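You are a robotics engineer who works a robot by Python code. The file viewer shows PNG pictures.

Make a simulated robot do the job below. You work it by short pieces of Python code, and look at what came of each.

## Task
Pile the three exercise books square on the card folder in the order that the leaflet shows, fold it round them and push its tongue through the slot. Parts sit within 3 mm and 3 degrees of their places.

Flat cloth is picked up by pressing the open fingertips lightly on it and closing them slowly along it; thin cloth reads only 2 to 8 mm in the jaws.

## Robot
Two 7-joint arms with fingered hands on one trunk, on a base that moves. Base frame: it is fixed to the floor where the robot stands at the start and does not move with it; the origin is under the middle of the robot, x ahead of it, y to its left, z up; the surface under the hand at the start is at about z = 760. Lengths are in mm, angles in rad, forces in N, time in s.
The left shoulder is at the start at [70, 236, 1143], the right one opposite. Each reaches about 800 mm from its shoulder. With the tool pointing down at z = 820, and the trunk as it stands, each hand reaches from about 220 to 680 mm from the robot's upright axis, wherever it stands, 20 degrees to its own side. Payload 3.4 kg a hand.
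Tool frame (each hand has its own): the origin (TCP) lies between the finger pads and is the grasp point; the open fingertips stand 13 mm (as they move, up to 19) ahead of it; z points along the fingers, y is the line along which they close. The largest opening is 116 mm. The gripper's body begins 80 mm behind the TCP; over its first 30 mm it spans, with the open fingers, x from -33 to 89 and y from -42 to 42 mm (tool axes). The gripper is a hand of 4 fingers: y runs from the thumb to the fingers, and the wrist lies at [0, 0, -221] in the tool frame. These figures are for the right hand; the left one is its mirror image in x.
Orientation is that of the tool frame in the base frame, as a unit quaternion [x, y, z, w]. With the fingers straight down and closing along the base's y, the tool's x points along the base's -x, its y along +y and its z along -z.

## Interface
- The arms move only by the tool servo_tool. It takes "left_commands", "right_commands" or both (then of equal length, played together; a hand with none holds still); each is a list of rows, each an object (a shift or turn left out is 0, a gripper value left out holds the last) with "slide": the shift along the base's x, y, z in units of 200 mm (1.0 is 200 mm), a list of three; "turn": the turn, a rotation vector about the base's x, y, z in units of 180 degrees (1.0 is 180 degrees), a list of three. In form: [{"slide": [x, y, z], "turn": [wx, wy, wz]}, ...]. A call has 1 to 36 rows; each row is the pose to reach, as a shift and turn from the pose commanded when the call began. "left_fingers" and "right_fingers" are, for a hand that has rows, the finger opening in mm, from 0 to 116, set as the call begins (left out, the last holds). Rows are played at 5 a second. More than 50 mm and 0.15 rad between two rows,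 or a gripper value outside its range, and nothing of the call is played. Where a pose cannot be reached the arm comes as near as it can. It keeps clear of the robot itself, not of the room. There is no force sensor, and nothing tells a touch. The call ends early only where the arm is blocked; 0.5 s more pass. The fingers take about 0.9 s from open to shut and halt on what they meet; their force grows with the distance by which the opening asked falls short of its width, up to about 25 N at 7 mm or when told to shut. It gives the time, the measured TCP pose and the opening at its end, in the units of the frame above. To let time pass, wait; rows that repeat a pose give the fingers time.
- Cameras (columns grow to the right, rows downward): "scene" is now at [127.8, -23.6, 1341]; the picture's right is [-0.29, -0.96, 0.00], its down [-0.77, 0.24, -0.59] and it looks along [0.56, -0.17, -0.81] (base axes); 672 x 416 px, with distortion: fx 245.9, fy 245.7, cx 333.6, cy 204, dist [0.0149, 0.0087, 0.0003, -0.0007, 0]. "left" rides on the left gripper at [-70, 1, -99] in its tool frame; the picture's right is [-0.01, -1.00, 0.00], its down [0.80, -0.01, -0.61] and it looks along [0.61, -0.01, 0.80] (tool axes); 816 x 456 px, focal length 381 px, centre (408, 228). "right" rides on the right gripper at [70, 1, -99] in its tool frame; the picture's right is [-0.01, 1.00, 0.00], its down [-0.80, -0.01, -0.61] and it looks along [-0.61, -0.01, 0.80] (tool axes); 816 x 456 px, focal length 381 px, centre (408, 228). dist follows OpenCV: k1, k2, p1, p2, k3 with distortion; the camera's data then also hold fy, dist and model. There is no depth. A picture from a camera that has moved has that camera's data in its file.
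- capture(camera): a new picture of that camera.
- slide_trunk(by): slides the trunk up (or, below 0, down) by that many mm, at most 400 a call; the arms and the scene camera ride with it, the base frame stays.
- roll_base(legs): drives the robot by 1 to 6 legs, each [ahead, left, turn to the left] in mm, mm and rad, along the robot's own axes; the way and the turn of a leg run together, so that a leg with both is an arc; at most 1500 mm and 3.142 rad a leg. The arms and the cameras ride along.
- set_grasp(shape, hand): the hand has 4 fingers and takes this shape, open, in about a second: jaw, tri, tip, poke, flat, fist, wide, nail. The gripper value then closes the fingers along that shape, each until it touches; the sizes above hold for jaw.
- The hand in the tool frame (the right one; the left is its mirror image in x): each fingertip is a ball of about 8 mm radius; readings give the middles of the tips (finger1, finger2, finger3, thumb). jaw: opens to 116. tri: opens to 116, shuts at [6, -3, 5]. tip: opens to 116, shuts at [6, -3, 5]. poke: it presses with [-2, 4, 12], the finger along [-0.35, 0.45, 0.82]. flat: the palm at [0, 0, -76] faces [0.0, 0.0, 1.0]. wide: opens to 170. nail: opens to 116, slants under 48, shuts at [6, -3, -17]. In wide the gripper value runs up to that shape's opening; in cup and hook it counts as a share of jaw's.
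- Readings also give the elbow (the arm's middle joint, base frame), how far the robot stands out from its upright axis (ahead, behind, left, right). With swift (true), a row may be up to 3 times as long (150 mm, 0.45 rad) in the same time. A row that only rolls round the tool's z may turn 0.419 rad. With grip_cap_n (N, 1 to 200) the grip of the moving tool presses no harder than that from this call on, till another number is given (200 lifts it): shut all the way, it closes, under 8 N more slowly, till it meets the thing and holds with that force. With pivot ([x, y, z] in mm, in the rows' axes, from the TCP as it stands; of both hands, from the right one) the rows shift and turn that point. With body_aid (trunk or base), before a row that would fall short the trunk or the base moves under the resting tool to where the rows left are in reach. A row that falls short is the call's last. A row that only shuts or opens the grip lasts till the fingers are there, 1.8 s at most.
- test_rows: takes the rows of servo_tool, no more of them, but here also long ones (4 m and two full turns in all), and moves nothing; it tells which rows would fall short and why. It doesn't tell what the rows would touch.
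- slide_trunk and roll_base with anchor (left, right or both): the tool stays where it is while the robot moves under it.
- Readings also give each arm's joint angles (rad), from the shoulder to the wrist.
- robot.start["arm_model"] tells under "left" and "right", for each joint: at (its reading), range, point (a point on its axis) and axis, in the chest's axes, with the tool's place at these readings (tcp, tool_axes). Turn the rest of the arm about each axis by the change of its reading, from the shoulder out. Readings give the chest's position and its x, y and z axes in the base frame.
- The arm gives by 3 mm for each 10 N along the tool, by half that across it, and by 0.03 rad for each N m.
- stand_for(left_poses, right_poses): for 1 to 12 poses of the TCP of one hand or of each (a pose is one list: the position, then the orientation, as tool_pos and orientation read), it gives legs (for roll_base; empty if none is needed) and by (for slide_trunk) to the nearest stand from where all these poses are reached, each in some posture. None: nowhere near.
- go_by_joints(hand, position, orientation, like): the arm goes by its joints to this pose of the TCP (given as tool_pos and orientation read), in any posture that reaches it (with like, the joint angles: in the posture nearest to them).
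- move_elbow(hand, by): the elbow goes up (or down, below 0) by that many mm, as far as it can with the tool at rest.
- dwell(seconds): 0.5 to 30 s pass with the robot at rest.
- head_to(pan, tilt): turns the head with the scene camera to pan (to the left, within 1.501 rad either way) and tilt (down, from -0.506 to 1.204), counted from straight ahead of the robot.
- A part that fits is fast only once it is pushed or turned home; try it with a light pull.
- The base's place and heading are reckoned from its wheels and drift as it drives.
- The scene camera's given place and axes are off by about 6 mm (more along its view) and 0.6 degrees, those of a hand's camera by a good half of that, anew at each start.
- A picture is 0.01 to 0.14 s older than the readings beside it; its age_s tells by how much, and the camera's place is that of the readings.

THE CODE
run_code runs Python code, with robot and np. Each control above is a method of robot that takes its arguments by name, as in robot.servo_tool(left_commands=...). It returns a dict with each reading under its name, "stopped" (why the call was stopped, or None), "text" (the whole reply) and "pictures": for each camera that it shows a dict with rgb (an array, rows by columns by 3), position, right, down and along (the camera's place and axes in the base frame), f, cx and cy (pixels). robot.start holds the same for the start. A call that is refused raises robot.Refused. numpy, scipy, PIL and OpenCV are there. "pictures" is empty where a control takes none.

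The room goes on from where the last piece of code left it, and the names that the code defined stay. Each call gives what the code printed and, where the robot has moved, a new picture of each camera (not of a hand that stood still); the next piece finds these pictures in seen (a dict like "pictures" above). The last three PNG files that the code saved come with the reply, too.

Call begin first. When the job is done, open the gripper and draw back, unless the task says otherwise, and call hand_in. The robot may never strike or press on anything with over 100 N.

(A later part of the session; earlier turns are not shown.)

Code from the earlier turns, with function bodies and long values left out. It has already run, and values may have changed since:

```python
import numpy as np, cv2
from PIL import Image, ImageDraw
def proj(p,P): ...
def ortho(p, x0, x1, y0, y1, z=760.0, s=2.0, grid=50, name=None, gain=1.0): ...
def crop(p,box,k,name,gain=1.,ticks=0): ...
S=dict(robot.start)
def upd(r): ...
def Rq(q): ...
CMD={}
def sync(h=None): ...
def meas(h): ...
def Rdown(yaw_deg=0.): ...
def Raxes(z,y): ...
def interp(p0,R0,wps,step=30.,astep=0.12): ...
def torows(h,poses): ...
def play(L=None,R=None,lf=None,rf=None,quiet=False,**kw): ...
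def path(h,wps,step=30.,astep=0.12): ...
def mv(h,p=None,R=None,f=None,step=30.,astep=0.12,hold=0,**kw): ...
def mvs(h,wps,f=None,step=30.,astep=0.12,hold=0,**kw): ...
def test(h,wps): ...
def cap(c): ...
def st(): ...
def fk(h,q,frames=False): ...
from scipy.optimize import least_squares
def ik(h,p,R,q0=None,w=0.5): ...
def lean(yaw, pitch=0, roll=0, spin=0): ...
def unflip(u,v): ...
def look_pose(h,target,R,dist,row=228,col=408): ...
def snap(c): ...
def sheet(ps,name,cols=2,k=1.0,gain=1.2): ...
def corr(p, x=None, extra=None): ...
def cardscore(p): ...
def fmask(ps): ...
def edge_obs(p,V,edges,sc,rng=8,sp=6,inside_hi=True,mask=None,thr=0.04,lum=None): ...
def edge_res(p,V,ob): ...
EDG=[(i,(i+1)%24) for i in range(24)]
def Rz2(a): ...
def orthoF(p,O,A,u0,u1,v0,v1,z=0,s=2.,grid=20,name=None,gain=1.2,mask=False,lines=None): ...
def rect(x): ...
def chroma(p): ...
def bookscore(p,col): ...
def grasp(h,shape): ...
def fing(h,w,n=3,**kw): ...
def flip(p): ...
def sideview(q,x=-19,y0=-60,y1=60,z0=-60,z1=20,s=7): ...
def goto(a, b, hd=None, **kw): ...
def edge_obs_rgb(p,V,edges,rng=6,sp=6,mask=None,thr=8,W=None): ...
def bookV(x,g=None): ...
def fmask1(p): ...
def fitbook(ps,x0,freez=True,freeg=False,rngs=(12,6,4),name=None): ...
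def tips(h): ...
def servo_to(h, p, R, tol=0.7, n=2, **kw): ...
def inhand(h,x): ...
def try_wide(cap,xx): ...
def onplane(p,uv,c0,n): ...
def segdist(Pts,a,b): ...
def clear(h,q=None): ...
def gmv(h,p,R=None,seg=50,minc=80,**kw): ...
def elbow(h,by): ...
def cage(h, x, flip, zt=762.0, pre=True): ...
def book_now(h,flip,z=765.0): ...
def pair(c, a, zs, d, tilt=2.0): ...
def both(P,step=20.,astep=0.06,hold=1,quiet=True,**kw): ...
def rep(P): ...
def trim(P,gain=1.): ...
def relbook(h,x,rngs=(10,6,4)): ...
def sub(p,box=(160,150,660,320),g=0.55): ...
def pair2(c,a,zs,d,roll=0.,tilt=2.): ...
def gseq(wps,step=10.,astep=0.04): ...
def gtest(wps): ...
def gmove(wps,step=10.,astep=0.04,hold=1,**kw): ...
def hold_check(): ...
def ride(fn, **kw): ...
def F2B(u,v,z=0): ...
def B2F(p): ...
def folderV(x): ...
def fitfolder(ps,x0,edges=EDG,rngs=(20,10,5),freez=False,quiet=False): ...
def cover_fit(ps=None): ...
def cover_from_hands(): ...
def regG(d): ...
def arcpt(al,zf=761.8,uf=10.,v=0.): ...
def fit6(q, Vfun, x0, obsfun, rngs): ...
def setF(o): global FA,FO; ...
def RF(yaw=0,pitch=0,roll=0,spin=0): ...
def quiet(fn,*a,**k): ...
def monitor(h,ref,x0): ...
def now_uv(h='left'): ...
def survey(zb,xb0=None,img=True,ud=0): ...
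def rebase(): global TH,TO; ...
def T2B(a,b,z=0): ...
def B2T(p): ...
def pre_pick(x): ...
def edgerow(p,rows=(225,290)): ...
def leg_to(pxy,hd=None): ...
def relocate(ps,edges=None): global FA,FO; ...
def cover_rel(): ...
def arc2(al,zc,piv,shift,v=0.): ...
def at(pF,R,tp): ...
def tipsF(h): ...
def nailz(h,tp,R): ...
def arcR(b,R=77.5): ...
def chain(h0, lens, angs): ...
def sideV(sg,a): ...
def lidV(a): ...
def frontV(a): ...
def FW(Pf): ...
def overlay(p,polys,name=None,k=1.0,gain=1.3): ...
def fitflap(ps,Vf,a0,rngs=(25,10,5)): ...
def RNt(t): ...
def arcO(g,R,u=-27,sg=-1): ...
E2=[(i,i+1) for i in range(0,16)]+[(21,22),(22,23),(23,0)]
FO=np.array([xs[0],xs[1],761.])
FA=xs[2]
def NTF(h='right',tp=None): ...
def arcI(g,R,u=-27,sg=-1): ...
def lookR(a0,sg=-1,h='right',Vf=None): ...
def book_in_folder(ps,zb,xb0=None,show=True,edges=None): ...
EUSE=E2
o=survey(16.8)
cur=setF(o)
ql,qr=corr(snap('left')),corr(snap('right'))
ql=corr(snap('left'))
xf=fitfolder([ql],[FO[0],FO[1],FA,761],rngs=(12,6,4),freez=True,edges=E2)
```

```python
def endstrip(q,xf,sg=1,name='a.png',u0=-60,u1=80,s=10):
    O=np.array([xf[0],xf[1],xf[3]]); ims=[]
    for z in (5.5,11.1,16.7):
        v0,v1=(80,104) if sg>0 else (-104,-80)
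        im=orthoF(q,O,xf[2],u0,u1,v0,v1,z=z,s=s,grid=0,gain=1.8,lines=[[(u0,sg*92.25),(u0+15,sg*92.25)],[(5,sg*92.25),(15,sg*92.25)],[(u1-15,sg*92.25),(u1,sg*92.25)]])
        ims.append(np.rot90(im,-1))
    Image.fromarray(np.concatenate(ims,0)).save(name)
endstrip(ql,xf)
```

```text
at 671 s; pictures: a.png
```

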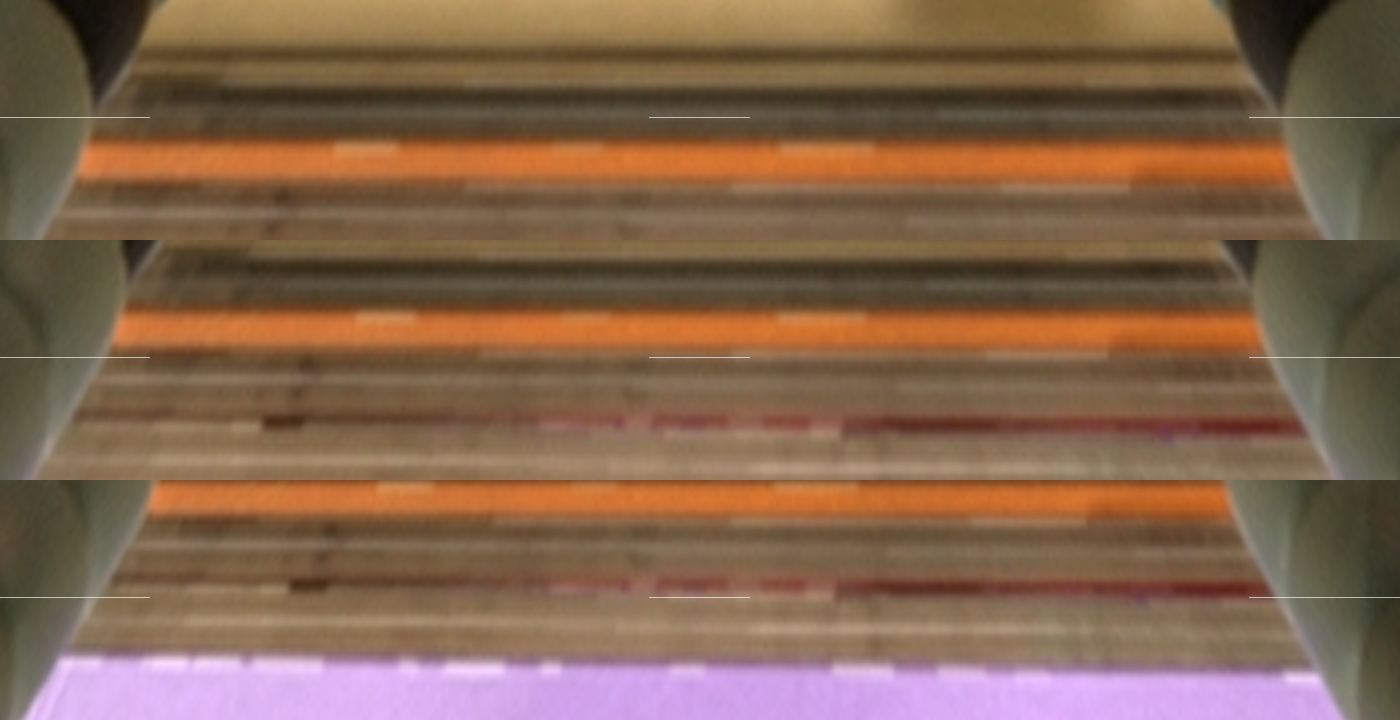

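```python
mv('left',CMD['left'][0]+[0,0,-2.5],None,step=3,hold=2); print(tipsF('left'))
BP=np.array([0,65,5.]); RB=RF(0,0,12,180)
w=[at((11.5,-111,100),RB,BP),at((11.5,-111,35),RB,BP)]
print(test('right',w))
mvs('right',w,f=116,step=20,astep=0.14,hold=1)
servo_to('right',*at((11.5,-111,24),RB,BP),step=6,n=1)
qr=corr(snap('right')); 
xr=fitfolder([qr],[FO[0],FO[1],FA,761],rngs=(12,6,4),freez=True,edges=E2)
def relF(x,P): return (Rz2(x[2]).T@(np.array(P)-[x[0],x[1],x[3]]).T).T
print(relF(xr,tips('right')))
sheet([corr(snap('left')),qr],'a.png')
```

```text
left at [658.8 181.4 775.9] err [-0.6  0.1  3.6] rot err [-0.2  0.2 -0.3] w 79.4 t 671.8
[[-39.363 163.141   9.115]
 [-38.556 124.739   9.787]
 [ 58.34  123.759  11.186]
 [ 58.631 161.854  10.016]]
every row is in reach
right fingertips at the last pose, as now bent (base frame): [[530.0, -34.0, 794.0], [498.0, -13.0, 793.0], [574.0, 93.0, 822.0], [604.0, 72.0, 822.0]]
right at [551.7  26.4 814. ] err [ 3.7  1.9 -0.4] rot err [ 0.2 -0.1  0.2] w 116.3 t 676.0
right at [547.9  25.1 803. ] err [-0.1  0.6 -0.4] [ 0.15 -0.07  0.23] w 116.3
folder [566.479  71.167] -35.7 761.0 [0.07] [65]
[[  30.622 -111.577   23.825]
 [  -6.479 -111.668   23.141]
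 [  -7.848   17.063   51.403]
 [  29.453   16.583   50.94 ]]
at 678 s; pictures: scene, right, a.png
```

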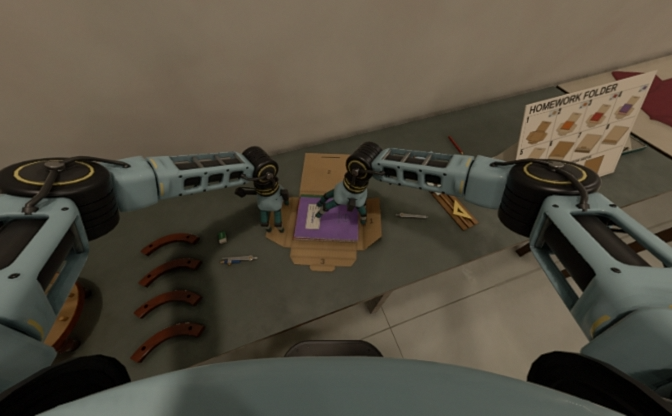

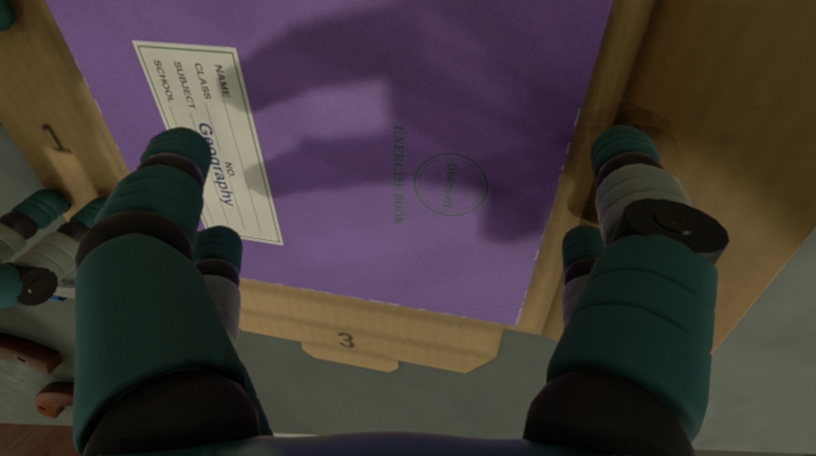

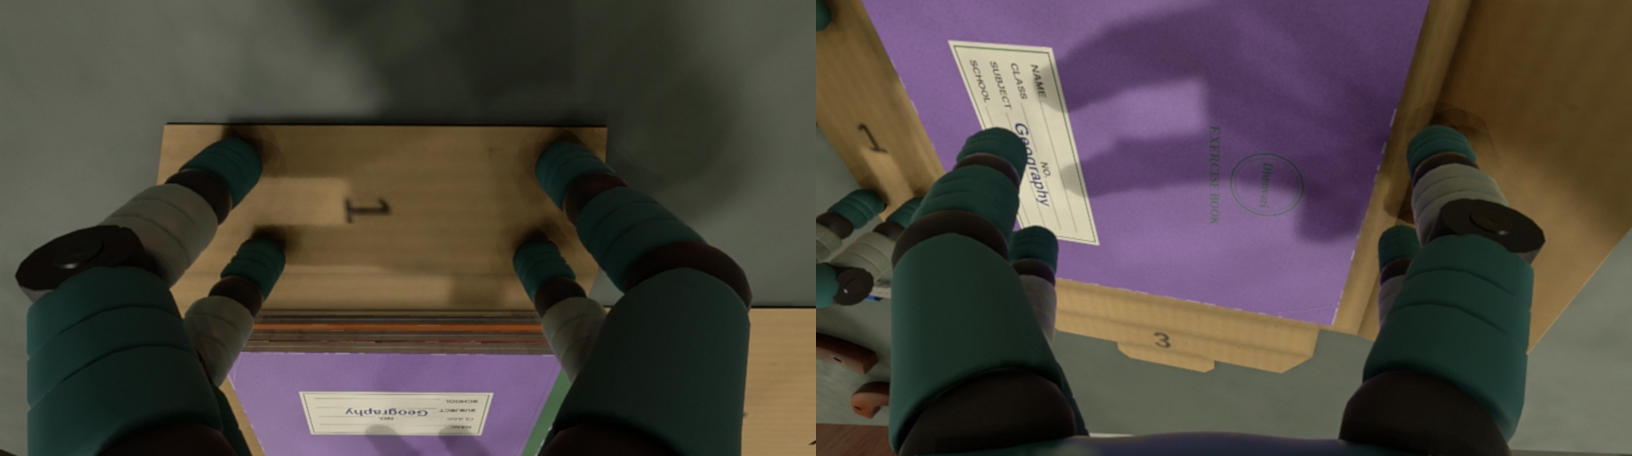

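```python
def purple_edge(q,xf,sg=1,z=16.7):
    O=np.array([xf[0],xf[1],xf[3]]); v0,v1=(76,104) if sg>0 else (-104,-76)
    im=orthoF(q,O,xf[2],-40,60,v0,v1,z=z,s=10,grid=0,gain=1.0).astype(float)
    if sg<0: im=im[:,::-1]
    out=[]
    for k in range(0,1000,100):
        pr=im[k:k+100,:,2].mean(0); hi=np.median(pr[-30:]); lo=np.percentile(pr[60:-30],10); th=(hi+lo)/2
        j=len(pr)-1
        while j>0 and pr[j]>th: j-=1
        out.append((60-(k+50)/10,104-(j+.5)/10))
    out=np.array(out); c=np.polyfit(out[:,0]-11.5,out[:,1],1)
    return round(sg*(c[1]-92.25),2), round(sg*np.degrees(c[0]),2)
def monL():
    q=corr(snap('left')); x=quiet(fitfolder,[q],[FO[0],FO[1],FA,761],rngs=(12,6,4),freez=True,edges=E2); return q,x
q,x=monL(); print(purple_edge(q,x))
mv('right',CMD['right'][0]+[0,0,-13.3],None,step=4,hold=1,quiet=True); print(relF(xr,tips('right'))[:2])
dv=Rz2(FA)@[0,1,0]
for d in (5,3):
    mv('right',CMD['right'][0]+dv*d,None,step=1.5,hold=2,quiet=True); q,x=monL(); print(relF(xr,tips('right'))[:2].mean(0),purple_edge(q,x))
endstrip(q,x)
```

```text
(np.float64(-6.64), np.float64(-0.7))
[[  30.249 -111.229   11.525]
 [  -6.852 -111.32    10.841]]
[  12.227 -104.984   11.683] (np.float64(-5.69), np.float64(-0.66))
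[  11.978 -102.102   10.377] (np.float64(-2.66), np.float64(-0.52))
at 682 s; pictures: scene, right, a.png
```

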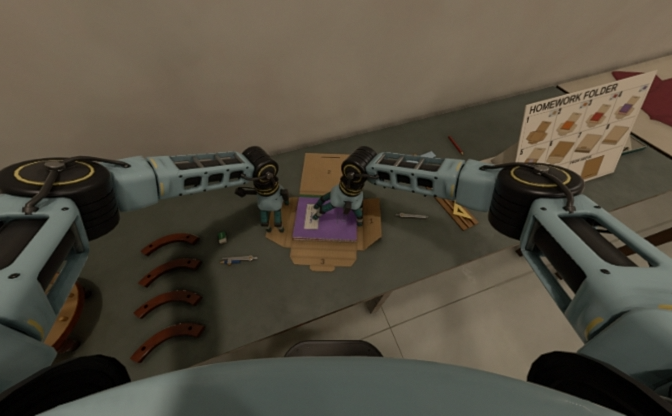

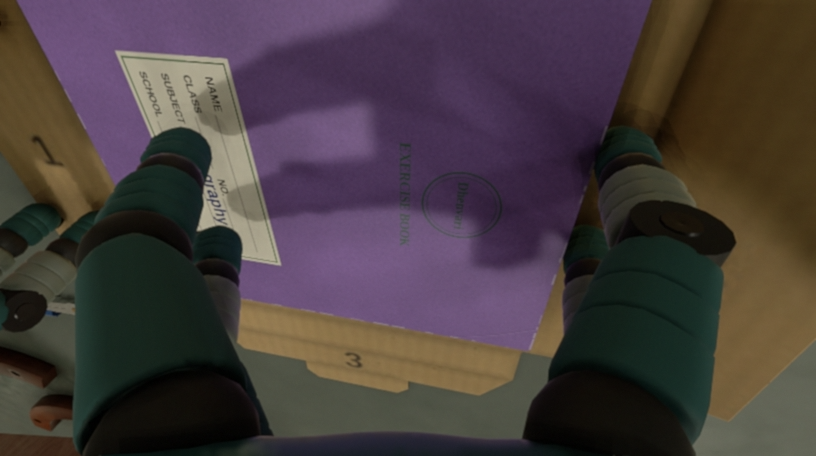

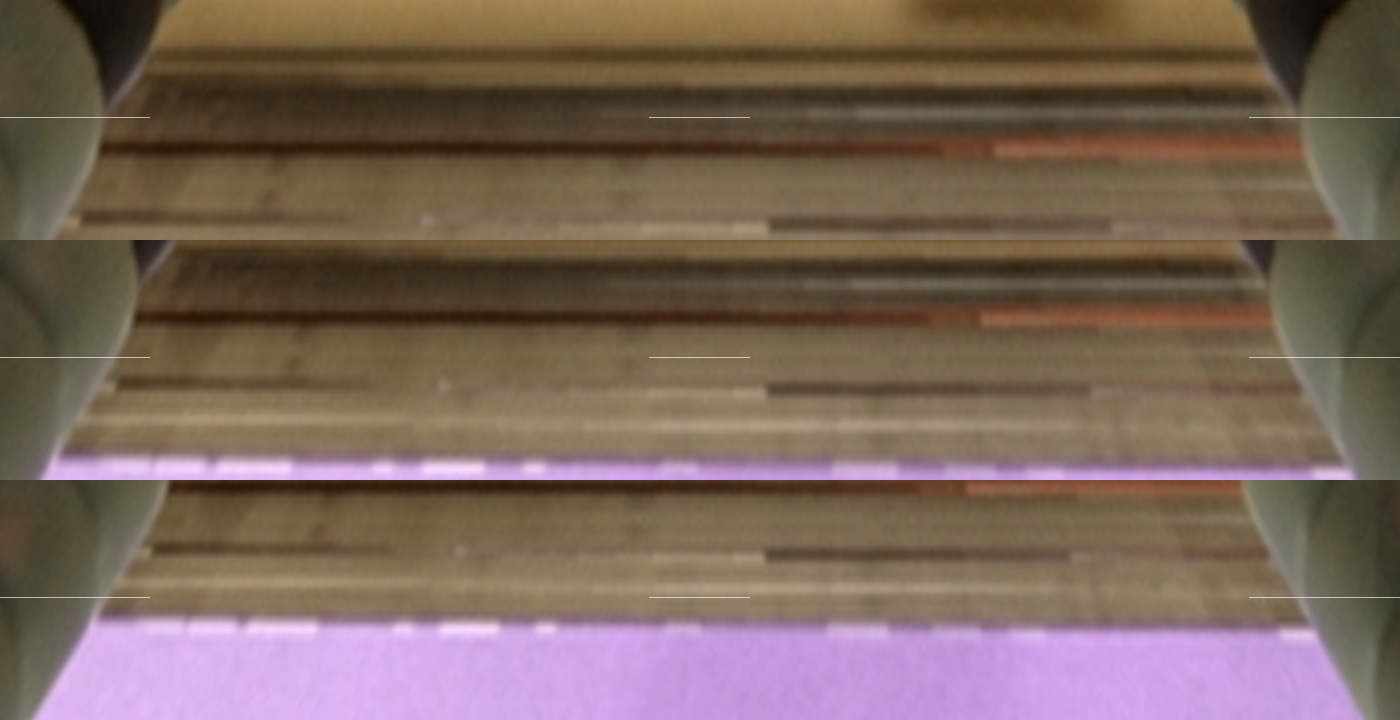

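```python
mv('right',CMD['right'][0]+[0,0,-1.5],None,step=1.5,hold=1,quiet=True)
for d in (2.0,):
    mv('right',CMD['right'][0]+dv*d,None,step=1,hold=2,quiet=True); q,x=monL(); e=purple_edge(q,x); print(relF(xr,tips('right'))[:2].mean(0),e)
for i in range(3):
    if e[0]<0.1:
        mv('right',CMD['right'][0]+dv*min(1.2,0.4-e[0]),None,step=1,hold=2,quiet=True); q,x=monL(); e=purple_edge(q,x); print(relF(xr,tips('right'))[:2].mean(0),e)
endstrip(q,x); print(x)
```

```text
[  11.047 -100.235    9.36 ] (np.float64(-1.07), np.float64(-0.54))
[ 13.39  -99.325  10.007] (np.float64(0.37), np.float64(-0.24))
[566.759  69.224  -0.621 762.317]
at 686 s; pictures: scene, a.png
```

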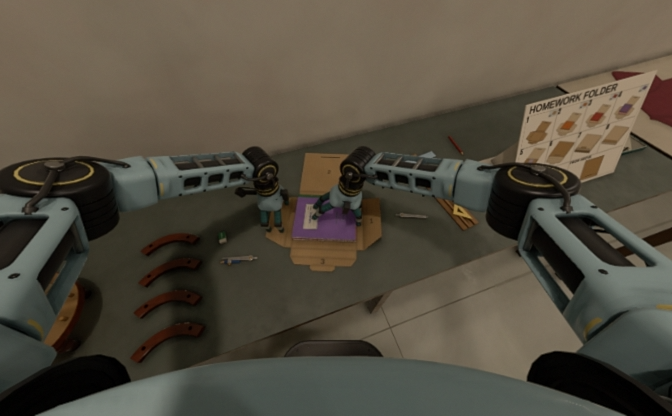

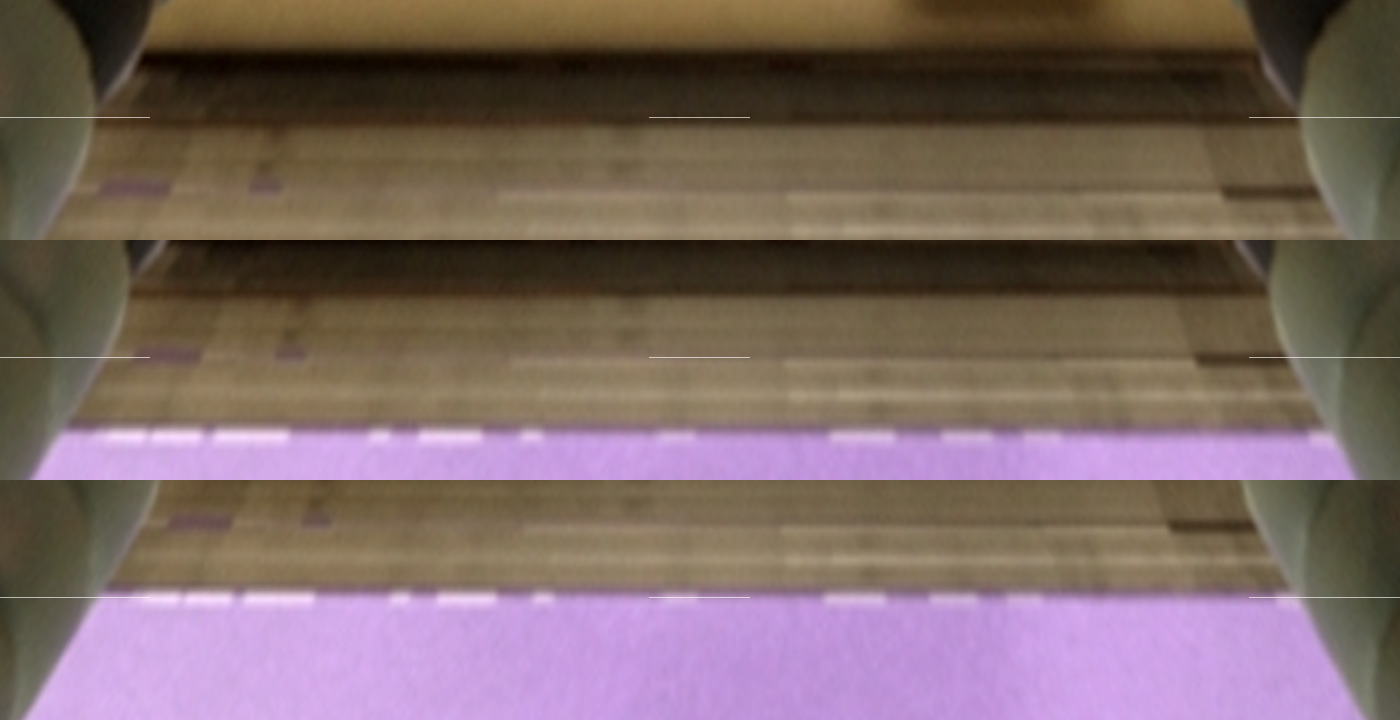

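```python
mv('right',CMD['right'][0]-dv*4,None,step=2,quiet=True)
mvs('right',[(CMD['right'][0]+[0,0,45],None,10),(F2B(120,-45,75),RF(0,0,0,180),25)],hold=2)
q1=corr(snap('right')); x1=fitfolder([q1],[FO[0],FO[1],FA,761],rngs=(12,6,4),freez=True,edges=E2)
def sidestrip(q,xf,uu,name,s=7,v0=-100,v1=100):
    O=np.array([xf[0],xf[1],xf[3]]); ims=[]
    for z in (5.5,11.1,16.7):
        im=orthoF(q,O,xf[2],uu-14,uu+14,v0,v1,z=z,s=s,grid=0,gain=1.8,lines=[[(uu,v0),(uu,v0+15)],[(uu,-5),(uu,5)],[(uu,v1-15),(uu,v1)]])
        ims.append(im)
    Image.fromarray(np.concatenate(ims,0)).save(name)
sidestrip(q1,x1,87.0,'a.png')
w=[(F2B(0,-70,110),RF(0,0,0,90)),(F2B(-100,-40,75),RF(0,0,0,0))]
print(test('right',w))
```

```text
EXTRA [('right hand out of reach, approached as far as the arm can', 'row 10 (row 10: the arm is stretched; short by 19.0 mm and 0.035 rad)')]
STOPPED: None
right at [627.9 -21.  834.2] err [-10.2  15.1  -1.8] rot err [ 1.9 -1.2  0.4] w 116.0 t 689.9
folder [567.382  72.004] -35.84 762.03 [0.17] [134]
right hand would fall short: row 6 (row 6: joint 7 at its end (1 is at the shoulder); short by 1.0 mm and 0.14 rad; another posture of the arm reaches the last pose; with body_aid the robot looks for a place from which the rows are in reach)
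right fingertips at the last pose, as now bent (base frame): [[483.0, 161.0, 831.0], [514.0, 138.0, 831.0], [437.0, 31.0, 831.0], [407.0, 53.0, 831.0]]
at 690 s; pictures: scene, right, a.png
```

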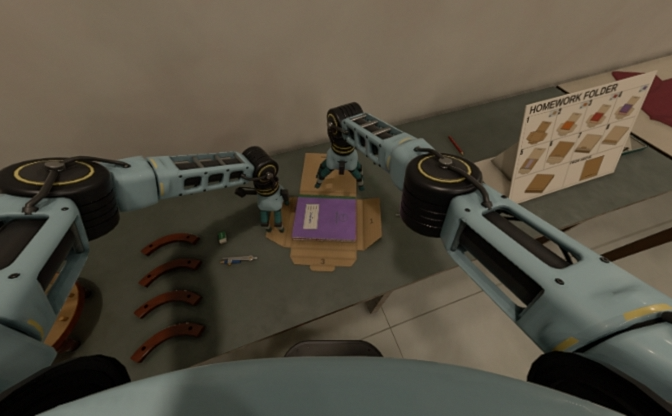

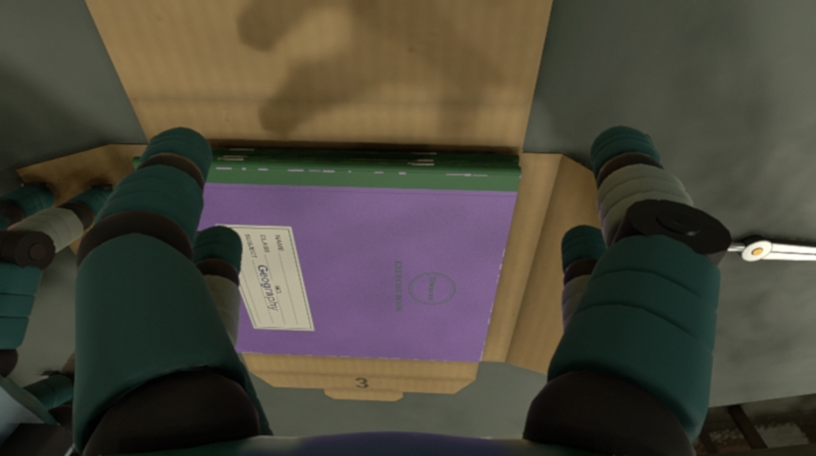

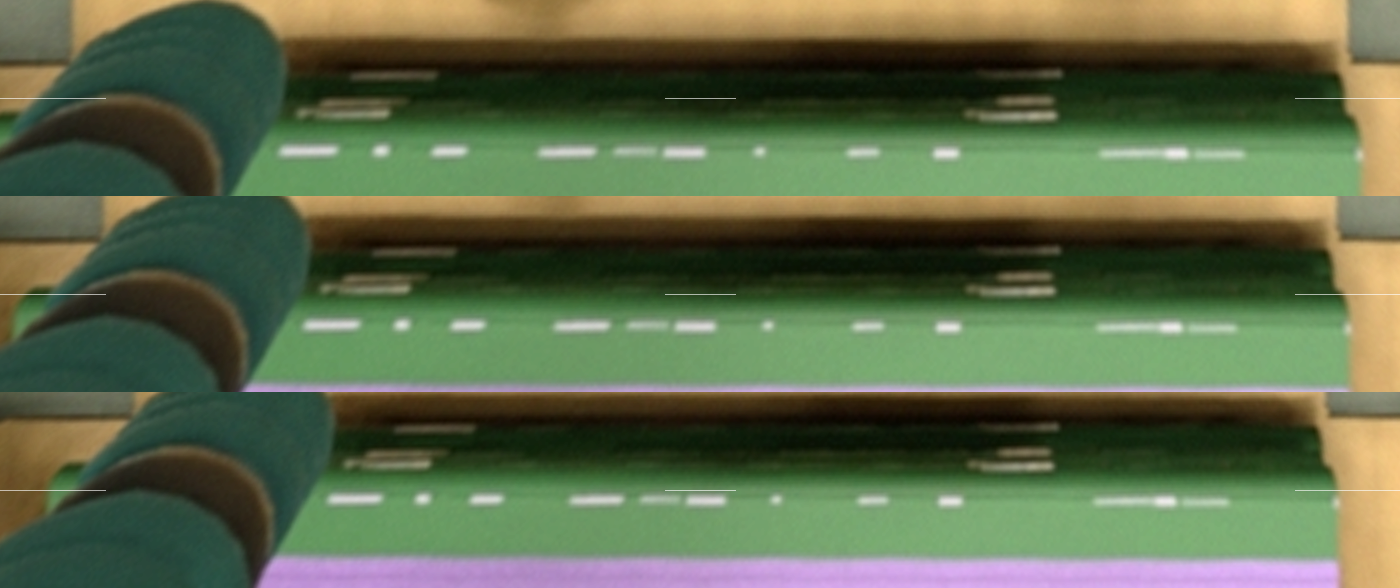

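```python
sync_r=meas('right'); CMD['right']=(sync_r[0],sync_r[1])
B80=np.array([0,48,5.])
def ballS(a1,a2,r,u=7,sg=-1,off=8.6,h0=94.2,L=20.5):
    g=np.radians(a1+a2); a=np.radians(a1)
    s=h0+L*np.cos(a)+r*np.cos(g)+off*np.sin(g); z=L*np.sin(a)+r*np.sin(g)-off*np.cos(g)
    return (u,sg*s,z)
print(ballS(0,38,48))
w=[at((30,-150,110),RNt(10),B80),at((7,-205,75),RNt(45),B80),at((7,-190,35),RNt(58),B80),at((7,-176,22),RNt(58),B80)]
print(test('right',w))
mvs('right',w,f=80,step=18,astep=0.12,hold=1)
servo_to('right',*w[-1],step=5,n=1)
print(tipsF('right'))
a=lookR([0.,38.])
```

```text
(7, np.float64(-157.81920486092332), np.float64(22.774858334613793))
every row is in reach
right fingertips at the last pose, as now bent (base frame): [[478.0, -96.0, 768.0], [447.0, -73.0, 768.0], [488.0, -17.0, 880.0], [518.0, -38.0, 880.0]]
right at [479.3 -59.9 825.5] err [-3.  -0.6 -0.9] rot err [ 0.2 -0.1 -0.3] w 80.1 t 693.9
right at [481.5 -59.  827.1] err [-0.8  0.3  0.7] [ 0.1   0.04 -0.2 ] w 80.1
[[  25.561 -175.704   22.683]
 [ -12.943 -176.504   22.381]
 [ -12.239 -125.44   104.851]
 [  23.86  -125.65   104.848]]
angles [-11.7  53. ] [0.16, 0.59] [65, 13] edge [  72.8 -159.4   35.6]
at 695 s; pictures: scene, right, a.png, b.png
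```

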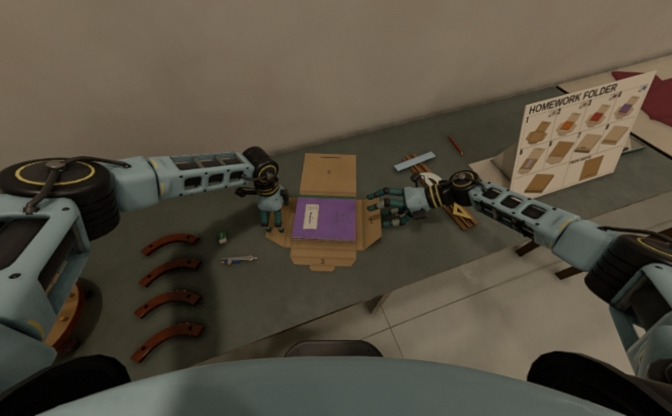

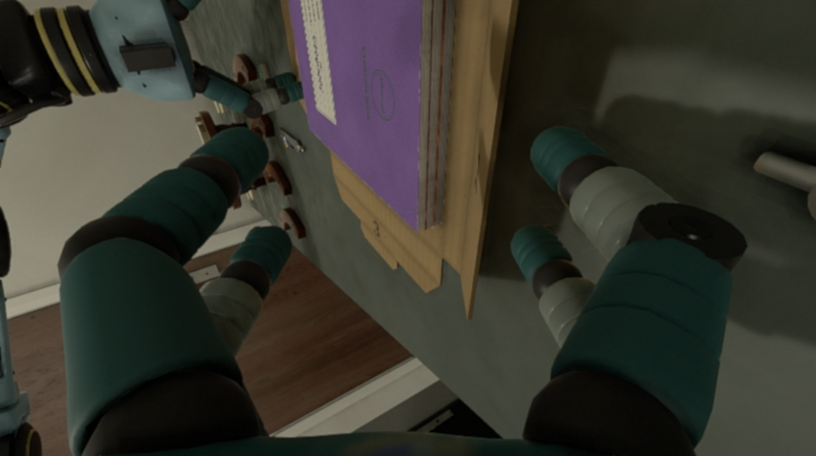

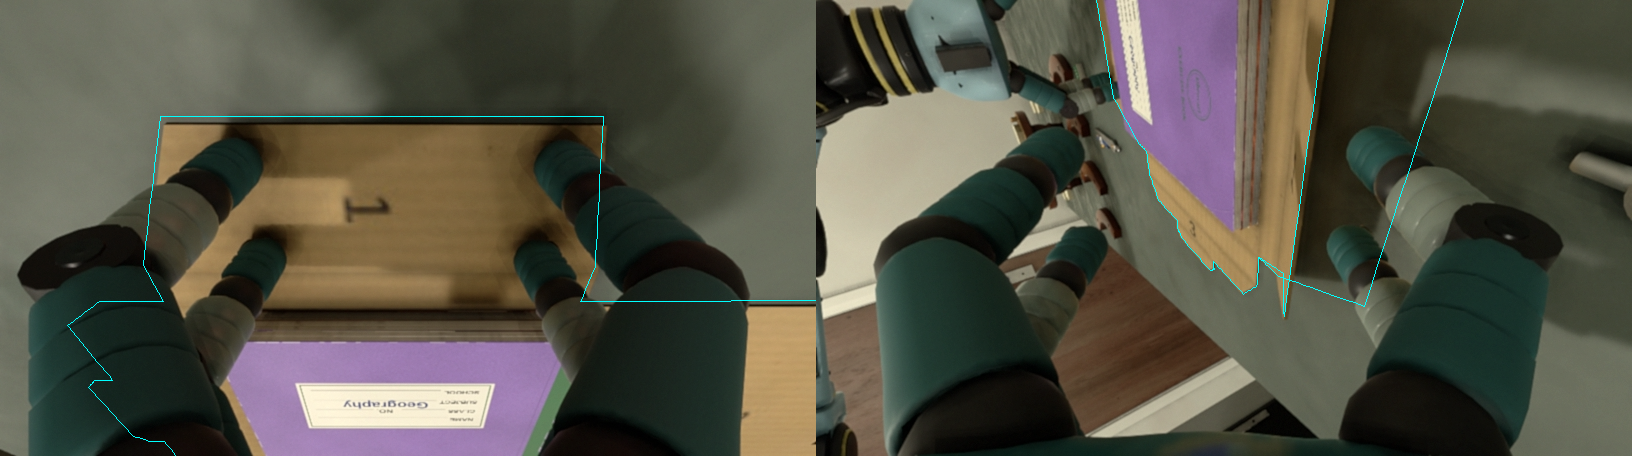

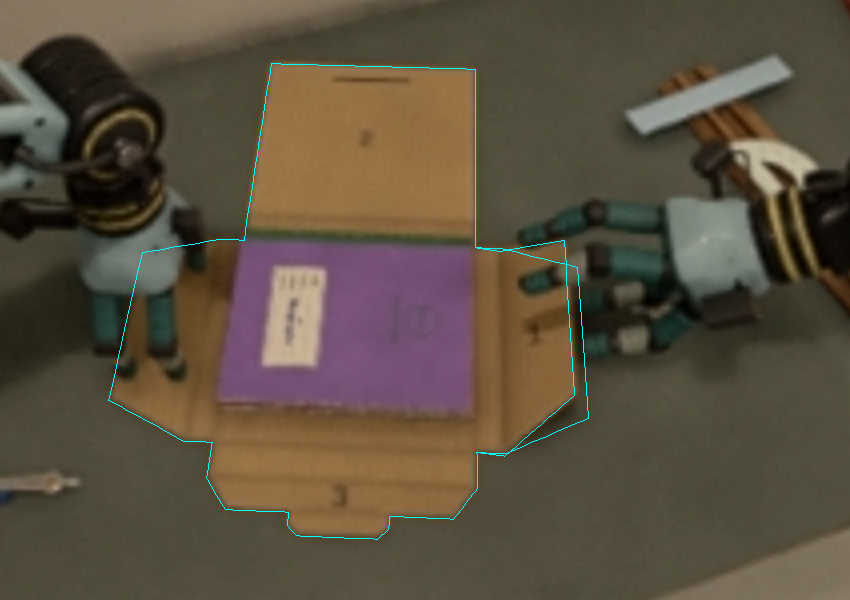

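```python
err=CMD['right'][0]-w[-1][0]; print(err)
def foldpath(seq,u=7,sg=-1,Rf=None,tp=B80,err=np.zeros(3)):
    Rf=Rf or RNt; out=[]
    for a1,a2,r,t in seq:
        p,R=at(ballS(a1,a2,r,u,sg),Rf(t),tp); out.append((p+err,R))
    return out
seq=[(0,38,47,58),(6,46,46,58),(14,54,44,56),(23,61,42.5,52),(34,66,41,47)]
w=foldpath(seq,err=err); print(test('right',w))
mvs('right',w,step=4,astep=0.05,hold=1)
print(tipsF('right')[:2], ballS(*seq[-1][:3]))
a=lookR([34.,66.])
```

```text
[2.904 0.946 1.156]
every row is in reach
right fingertips at the last pose, as now bent (base frame): [[523.0, -36.0, 816.0], [492.0, -13.0, 816.0], [530.0, 40.0, 886.0], [560.0, 18.0, 886.0]]
right at [525.1   0.4 855.1] err [-1.7  0.8  1.1] rot err [ 0.  -0.3 -0.2] w 80.0 t 701.7
[[  26.461 -109.863   55.455]
 [ -11.548 -110.695   56.906]] (7, np.float64(-112.5450416289392), np.float64(53.33394672258644))
angles [30.  70.1] [0.28, 1.42] [79, 10] edge [  72.8 -101.4   69.4]
at 702 s; pictures: scene, right, a.png, b.png
```

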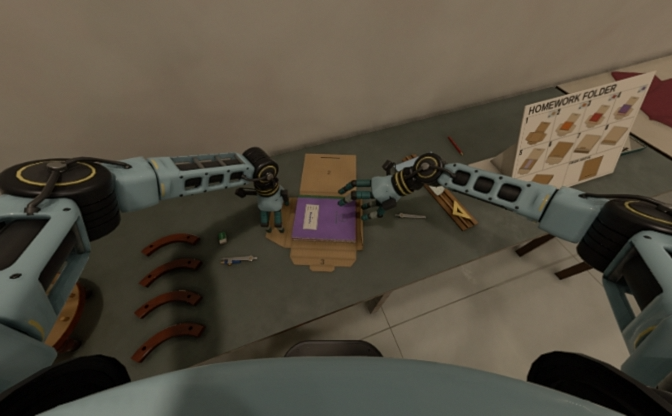

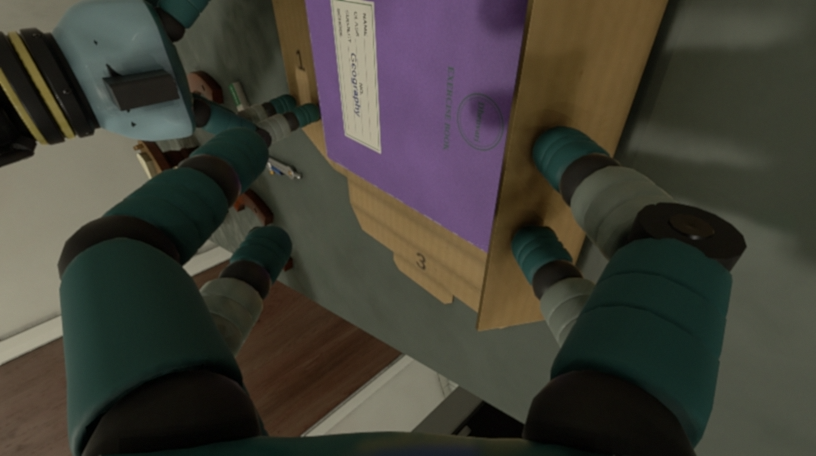

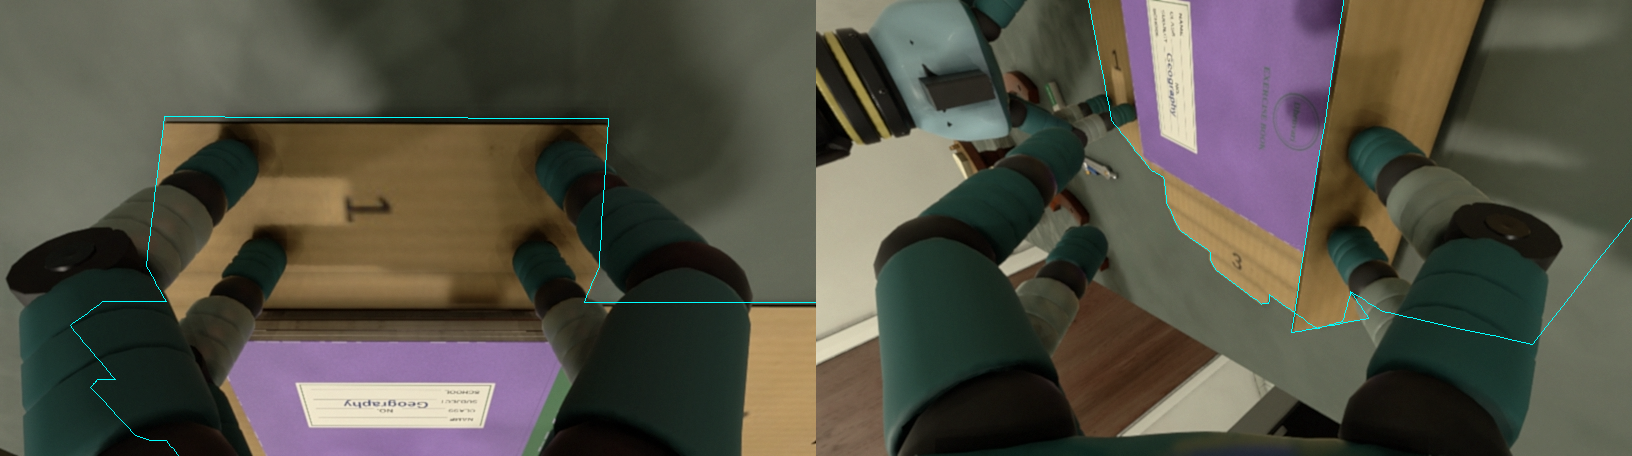

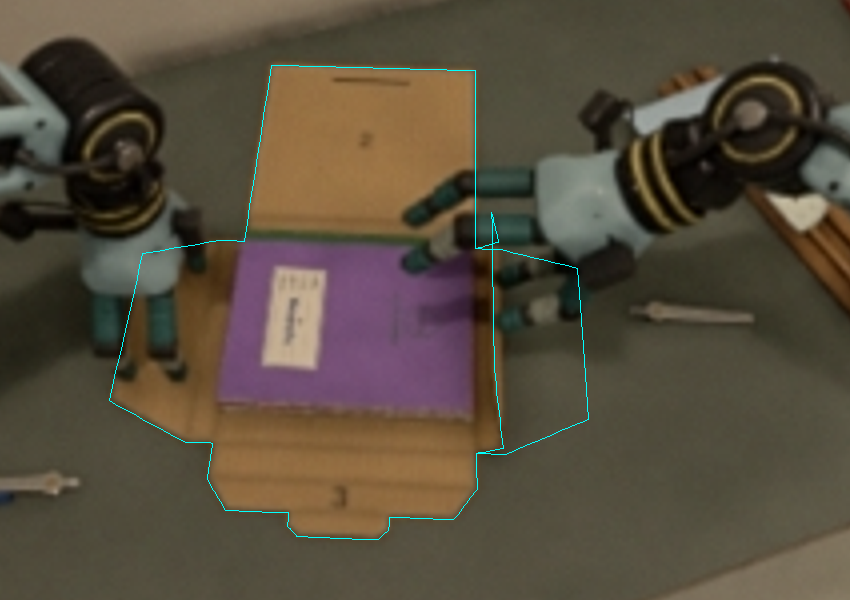

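```python
def cur_err(h='right'): return CMD[h][0]-meas(h)[0]
err=cur_err(); print(err)
seq=[(46,71,44.5,41),(62,72,43.5,33),(77,75,42.5,26),(88,80,41.5,20)]
w=foldpath(seq,err=err); print(test('right',w))
mvs('right',w,step=4,astep=0.05,hold=1)
print(tipsF('right')[:2], ballS(*seq[-1][:3]))
a=lookR([85.,82.])
```

```text
[ 1.749 -0.783 -1.095]
every row is in reach
right fingertips at the last pose, as now bent (base frame): [[555.0, 9.0, 798.0], [524.0, 31.0, 798.0], [577.0, 104.0, 830.0], [607.0, 82.0, 831.0]]
right at [565.   55.5 819. ] err [-2.   0.2  0.5] rot err [-0.1  0.2  0.1] w 80.5 t 707.1
[[ 26.745 -56.322  36.635]
 [-11.754 -56.613  36.928]] (7, np.float64(-56.11035479298106), np.float64(37.5279164891392))
angles [ 35.7 137. ] [0.14, 0.63] [28, 11] edge [ 72.8 -51.2  19.5]
at 707 s; pictures: scene, right, a.png, b.png
```

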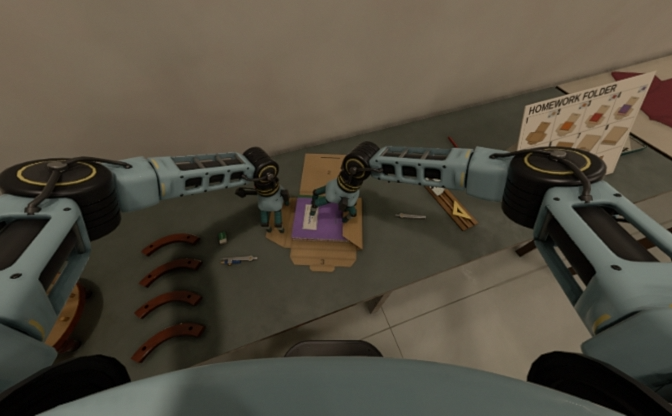

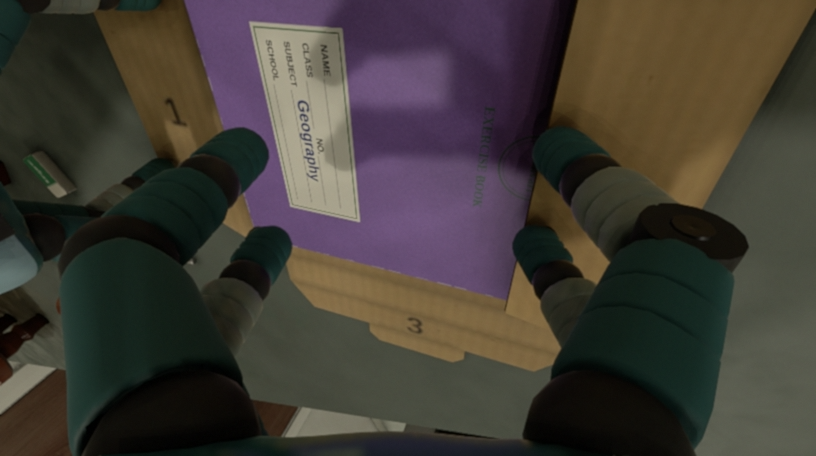

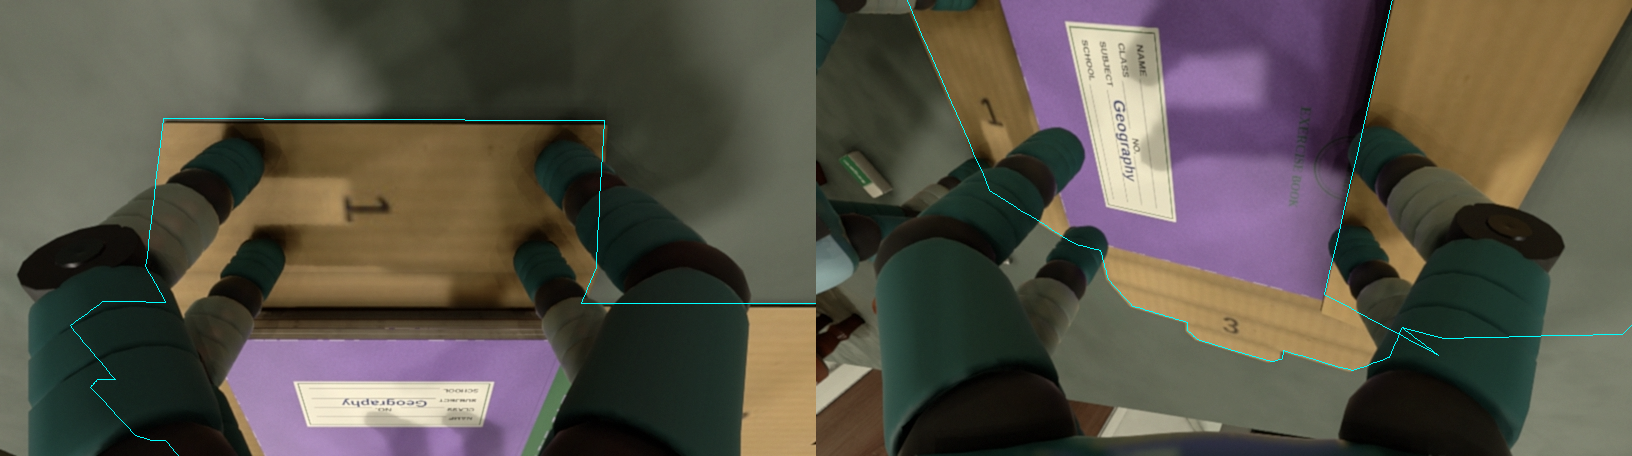

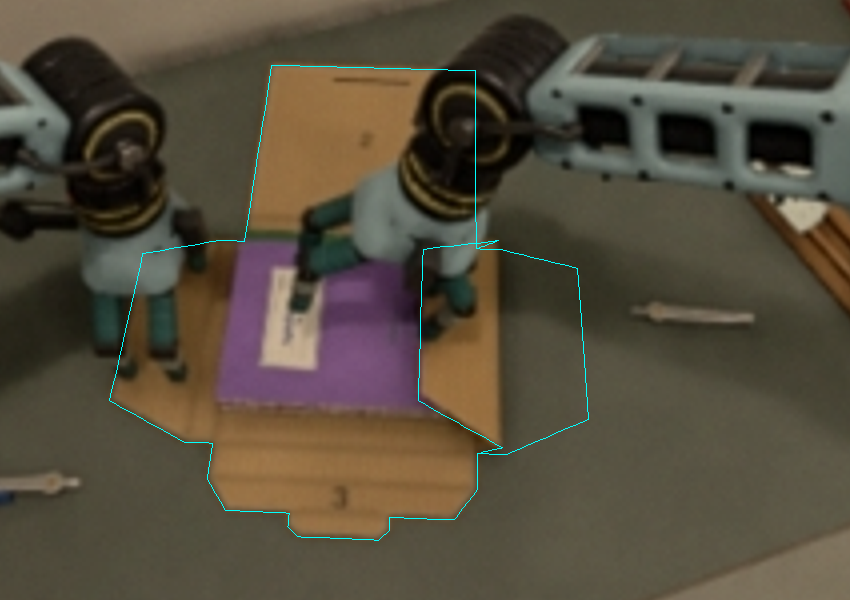

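```python
qr=corr(snap('right')); qs=corr(snap('scene'))
for a0 in ([48.,116],[40.,122],[60.,105]):
    a=fitflap([qr,qs],lambda a:sideV(-1,a),a0,rngs=(12,6,4))
q,x=monL(); print(purple_edge(q,x),x)
polys=[sideV(-1,a)]
overlay(qr,polys,'a.png',k=2)
Image.fromarray(np.clip(qs['rgb'][185:270,280:390]*1.6,0,255).astype(np.uint8)).resize((1100,850),Image.BICUBIC).save('b.png')
```

```text
angles [83.5 56.7] [0.11, 0.66] [32, 12] edge [ 72.8 -50.4  58.9]
angles [58.8 95.3] [0.13, 0.85] [29, 10] edge [ 72.8 -50.7  43.7]
angles [84.3 55.4] [0.13, 1.24] [34, 12] edge [ 72.8 -50.4  59.3]
(np.float64(1.66), np.float64(-0.1)) [567.214  69.671  -0.622 762.495]
at 707 s; pictures: a.png, b.png
```

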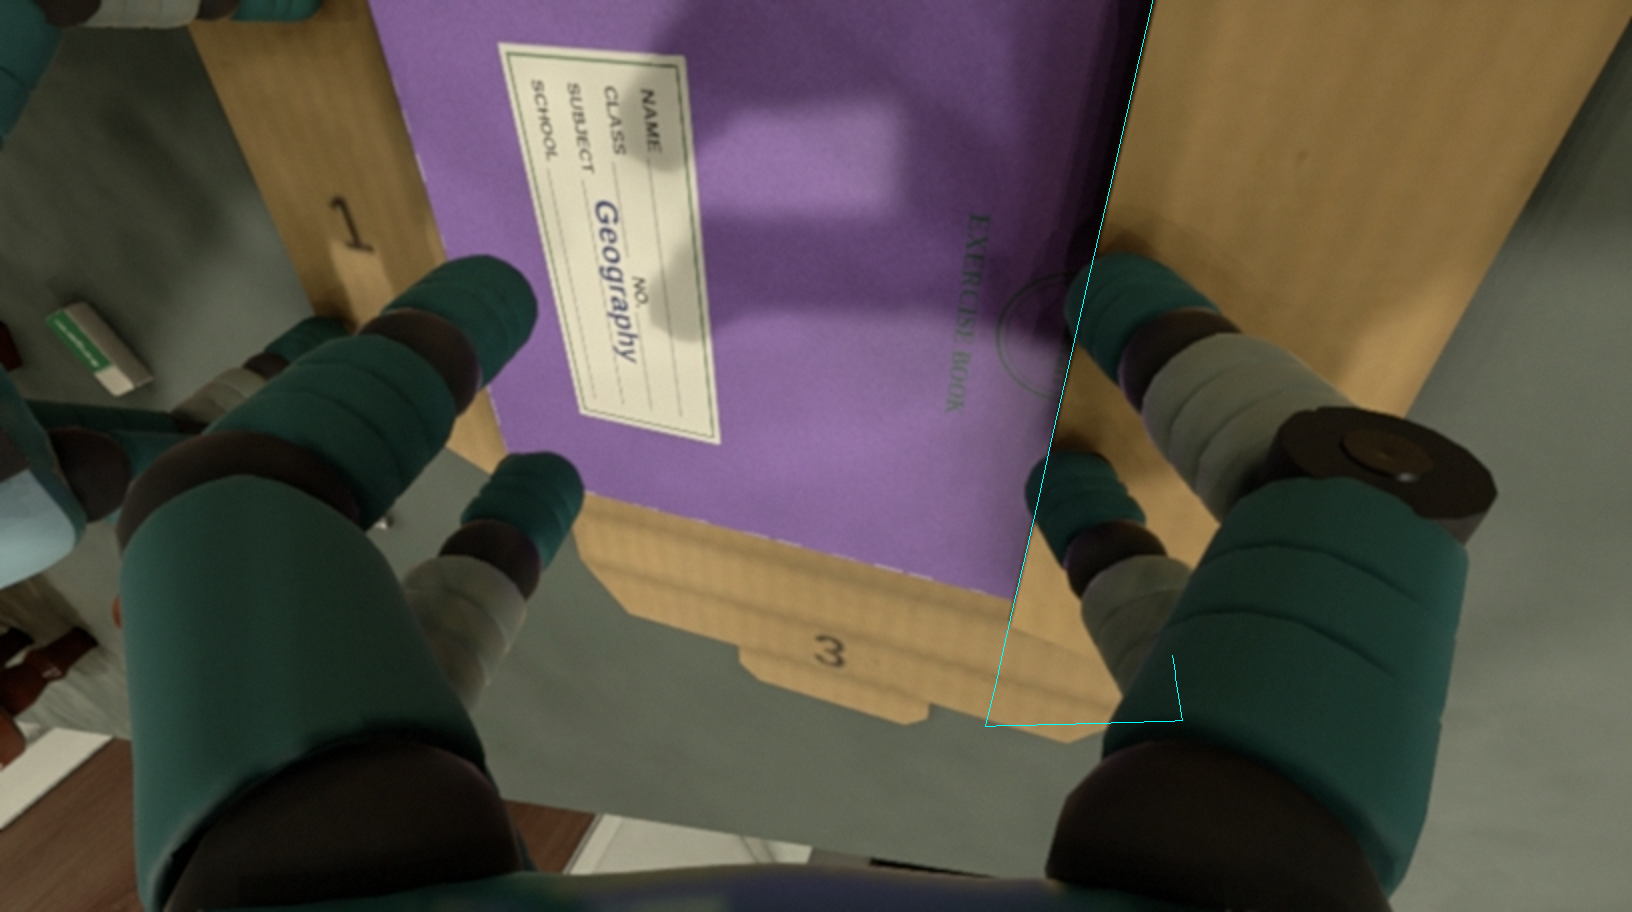

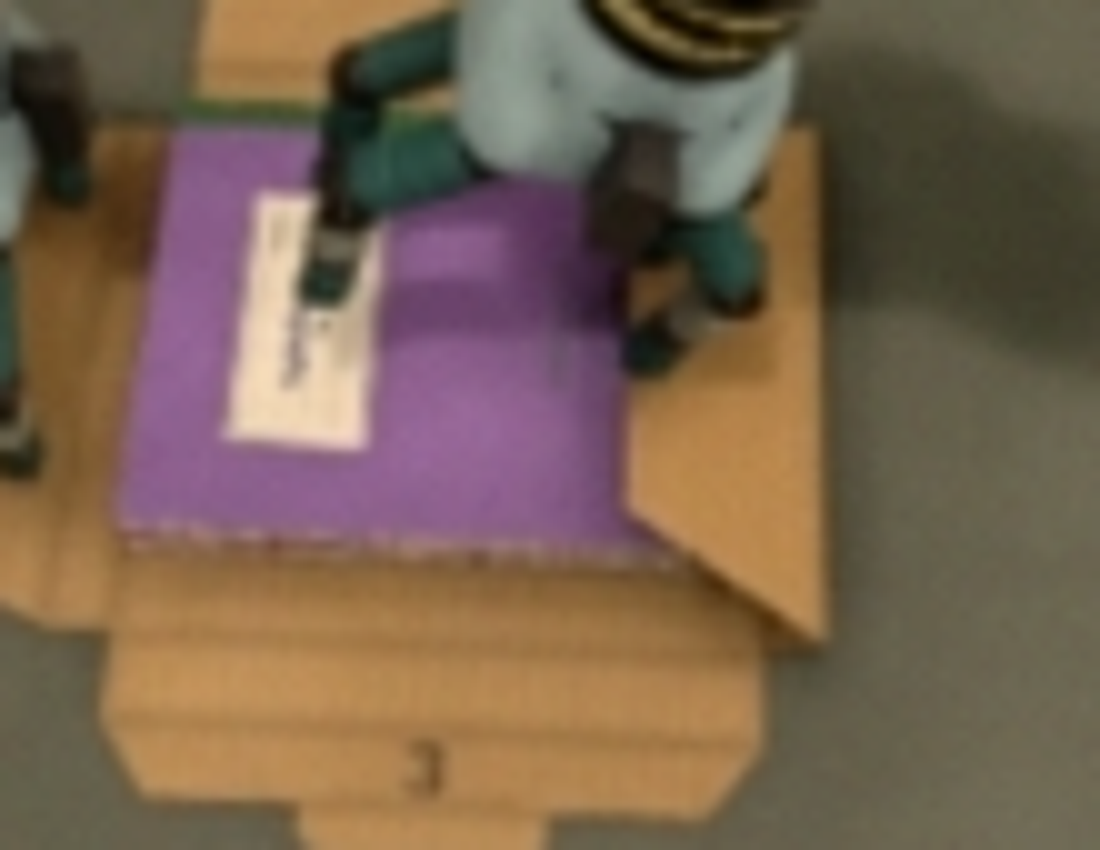

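```python
def resid_pts(a,q,pts,lines,Vf):
    V=FW(Vf(a)); r=[]
    for i,uv in pts: r+=list(proj(q,V[i:i+1])[0]-uv)
    for (i,j),uvs in lines:
        P=proj(q,np.array([V[i]*0.7+V[j]*0.3,V[i]*0.3+V[j]*0.7])); t=P[1]-P[0]; t/=np.linalg.norm(t); n=np.array([-t[1],t[0]])
        r+=[(np.array(uv)-P[0])@n for uv in uvs]
    return np.array(r)
Vf=lambda a:sideV(-1,a)
s=least_squares(resid_pts,[45.,120],args=(qr,[(3,(506,314))],[((1,4),[(815,7),(706,207)]),((2,3),[(576,0),(550,120)])],Vf)); print(s.x,s.fun.round(1),Vf(s.x))
```

```text
[ 44.429 118.514] [-1.3 -0.9  0.6 -2.9  1.7 -0.2] [[  88.6    -94.2      0.   ]
 [  88.6   -108.84    14.35 ]
 [  72.8    -51.383   31.979]
 [ -58.6    -51.383   31.979]
 [ -88.6   -108.84    14.35 ]
 [ -88.6    -94.2      0.   ]]
at 707 s; pictures: none, as the robot has not moved
```

```python
endstrip(q,x)
```

```text
at 707 s; pictures: a.png
```

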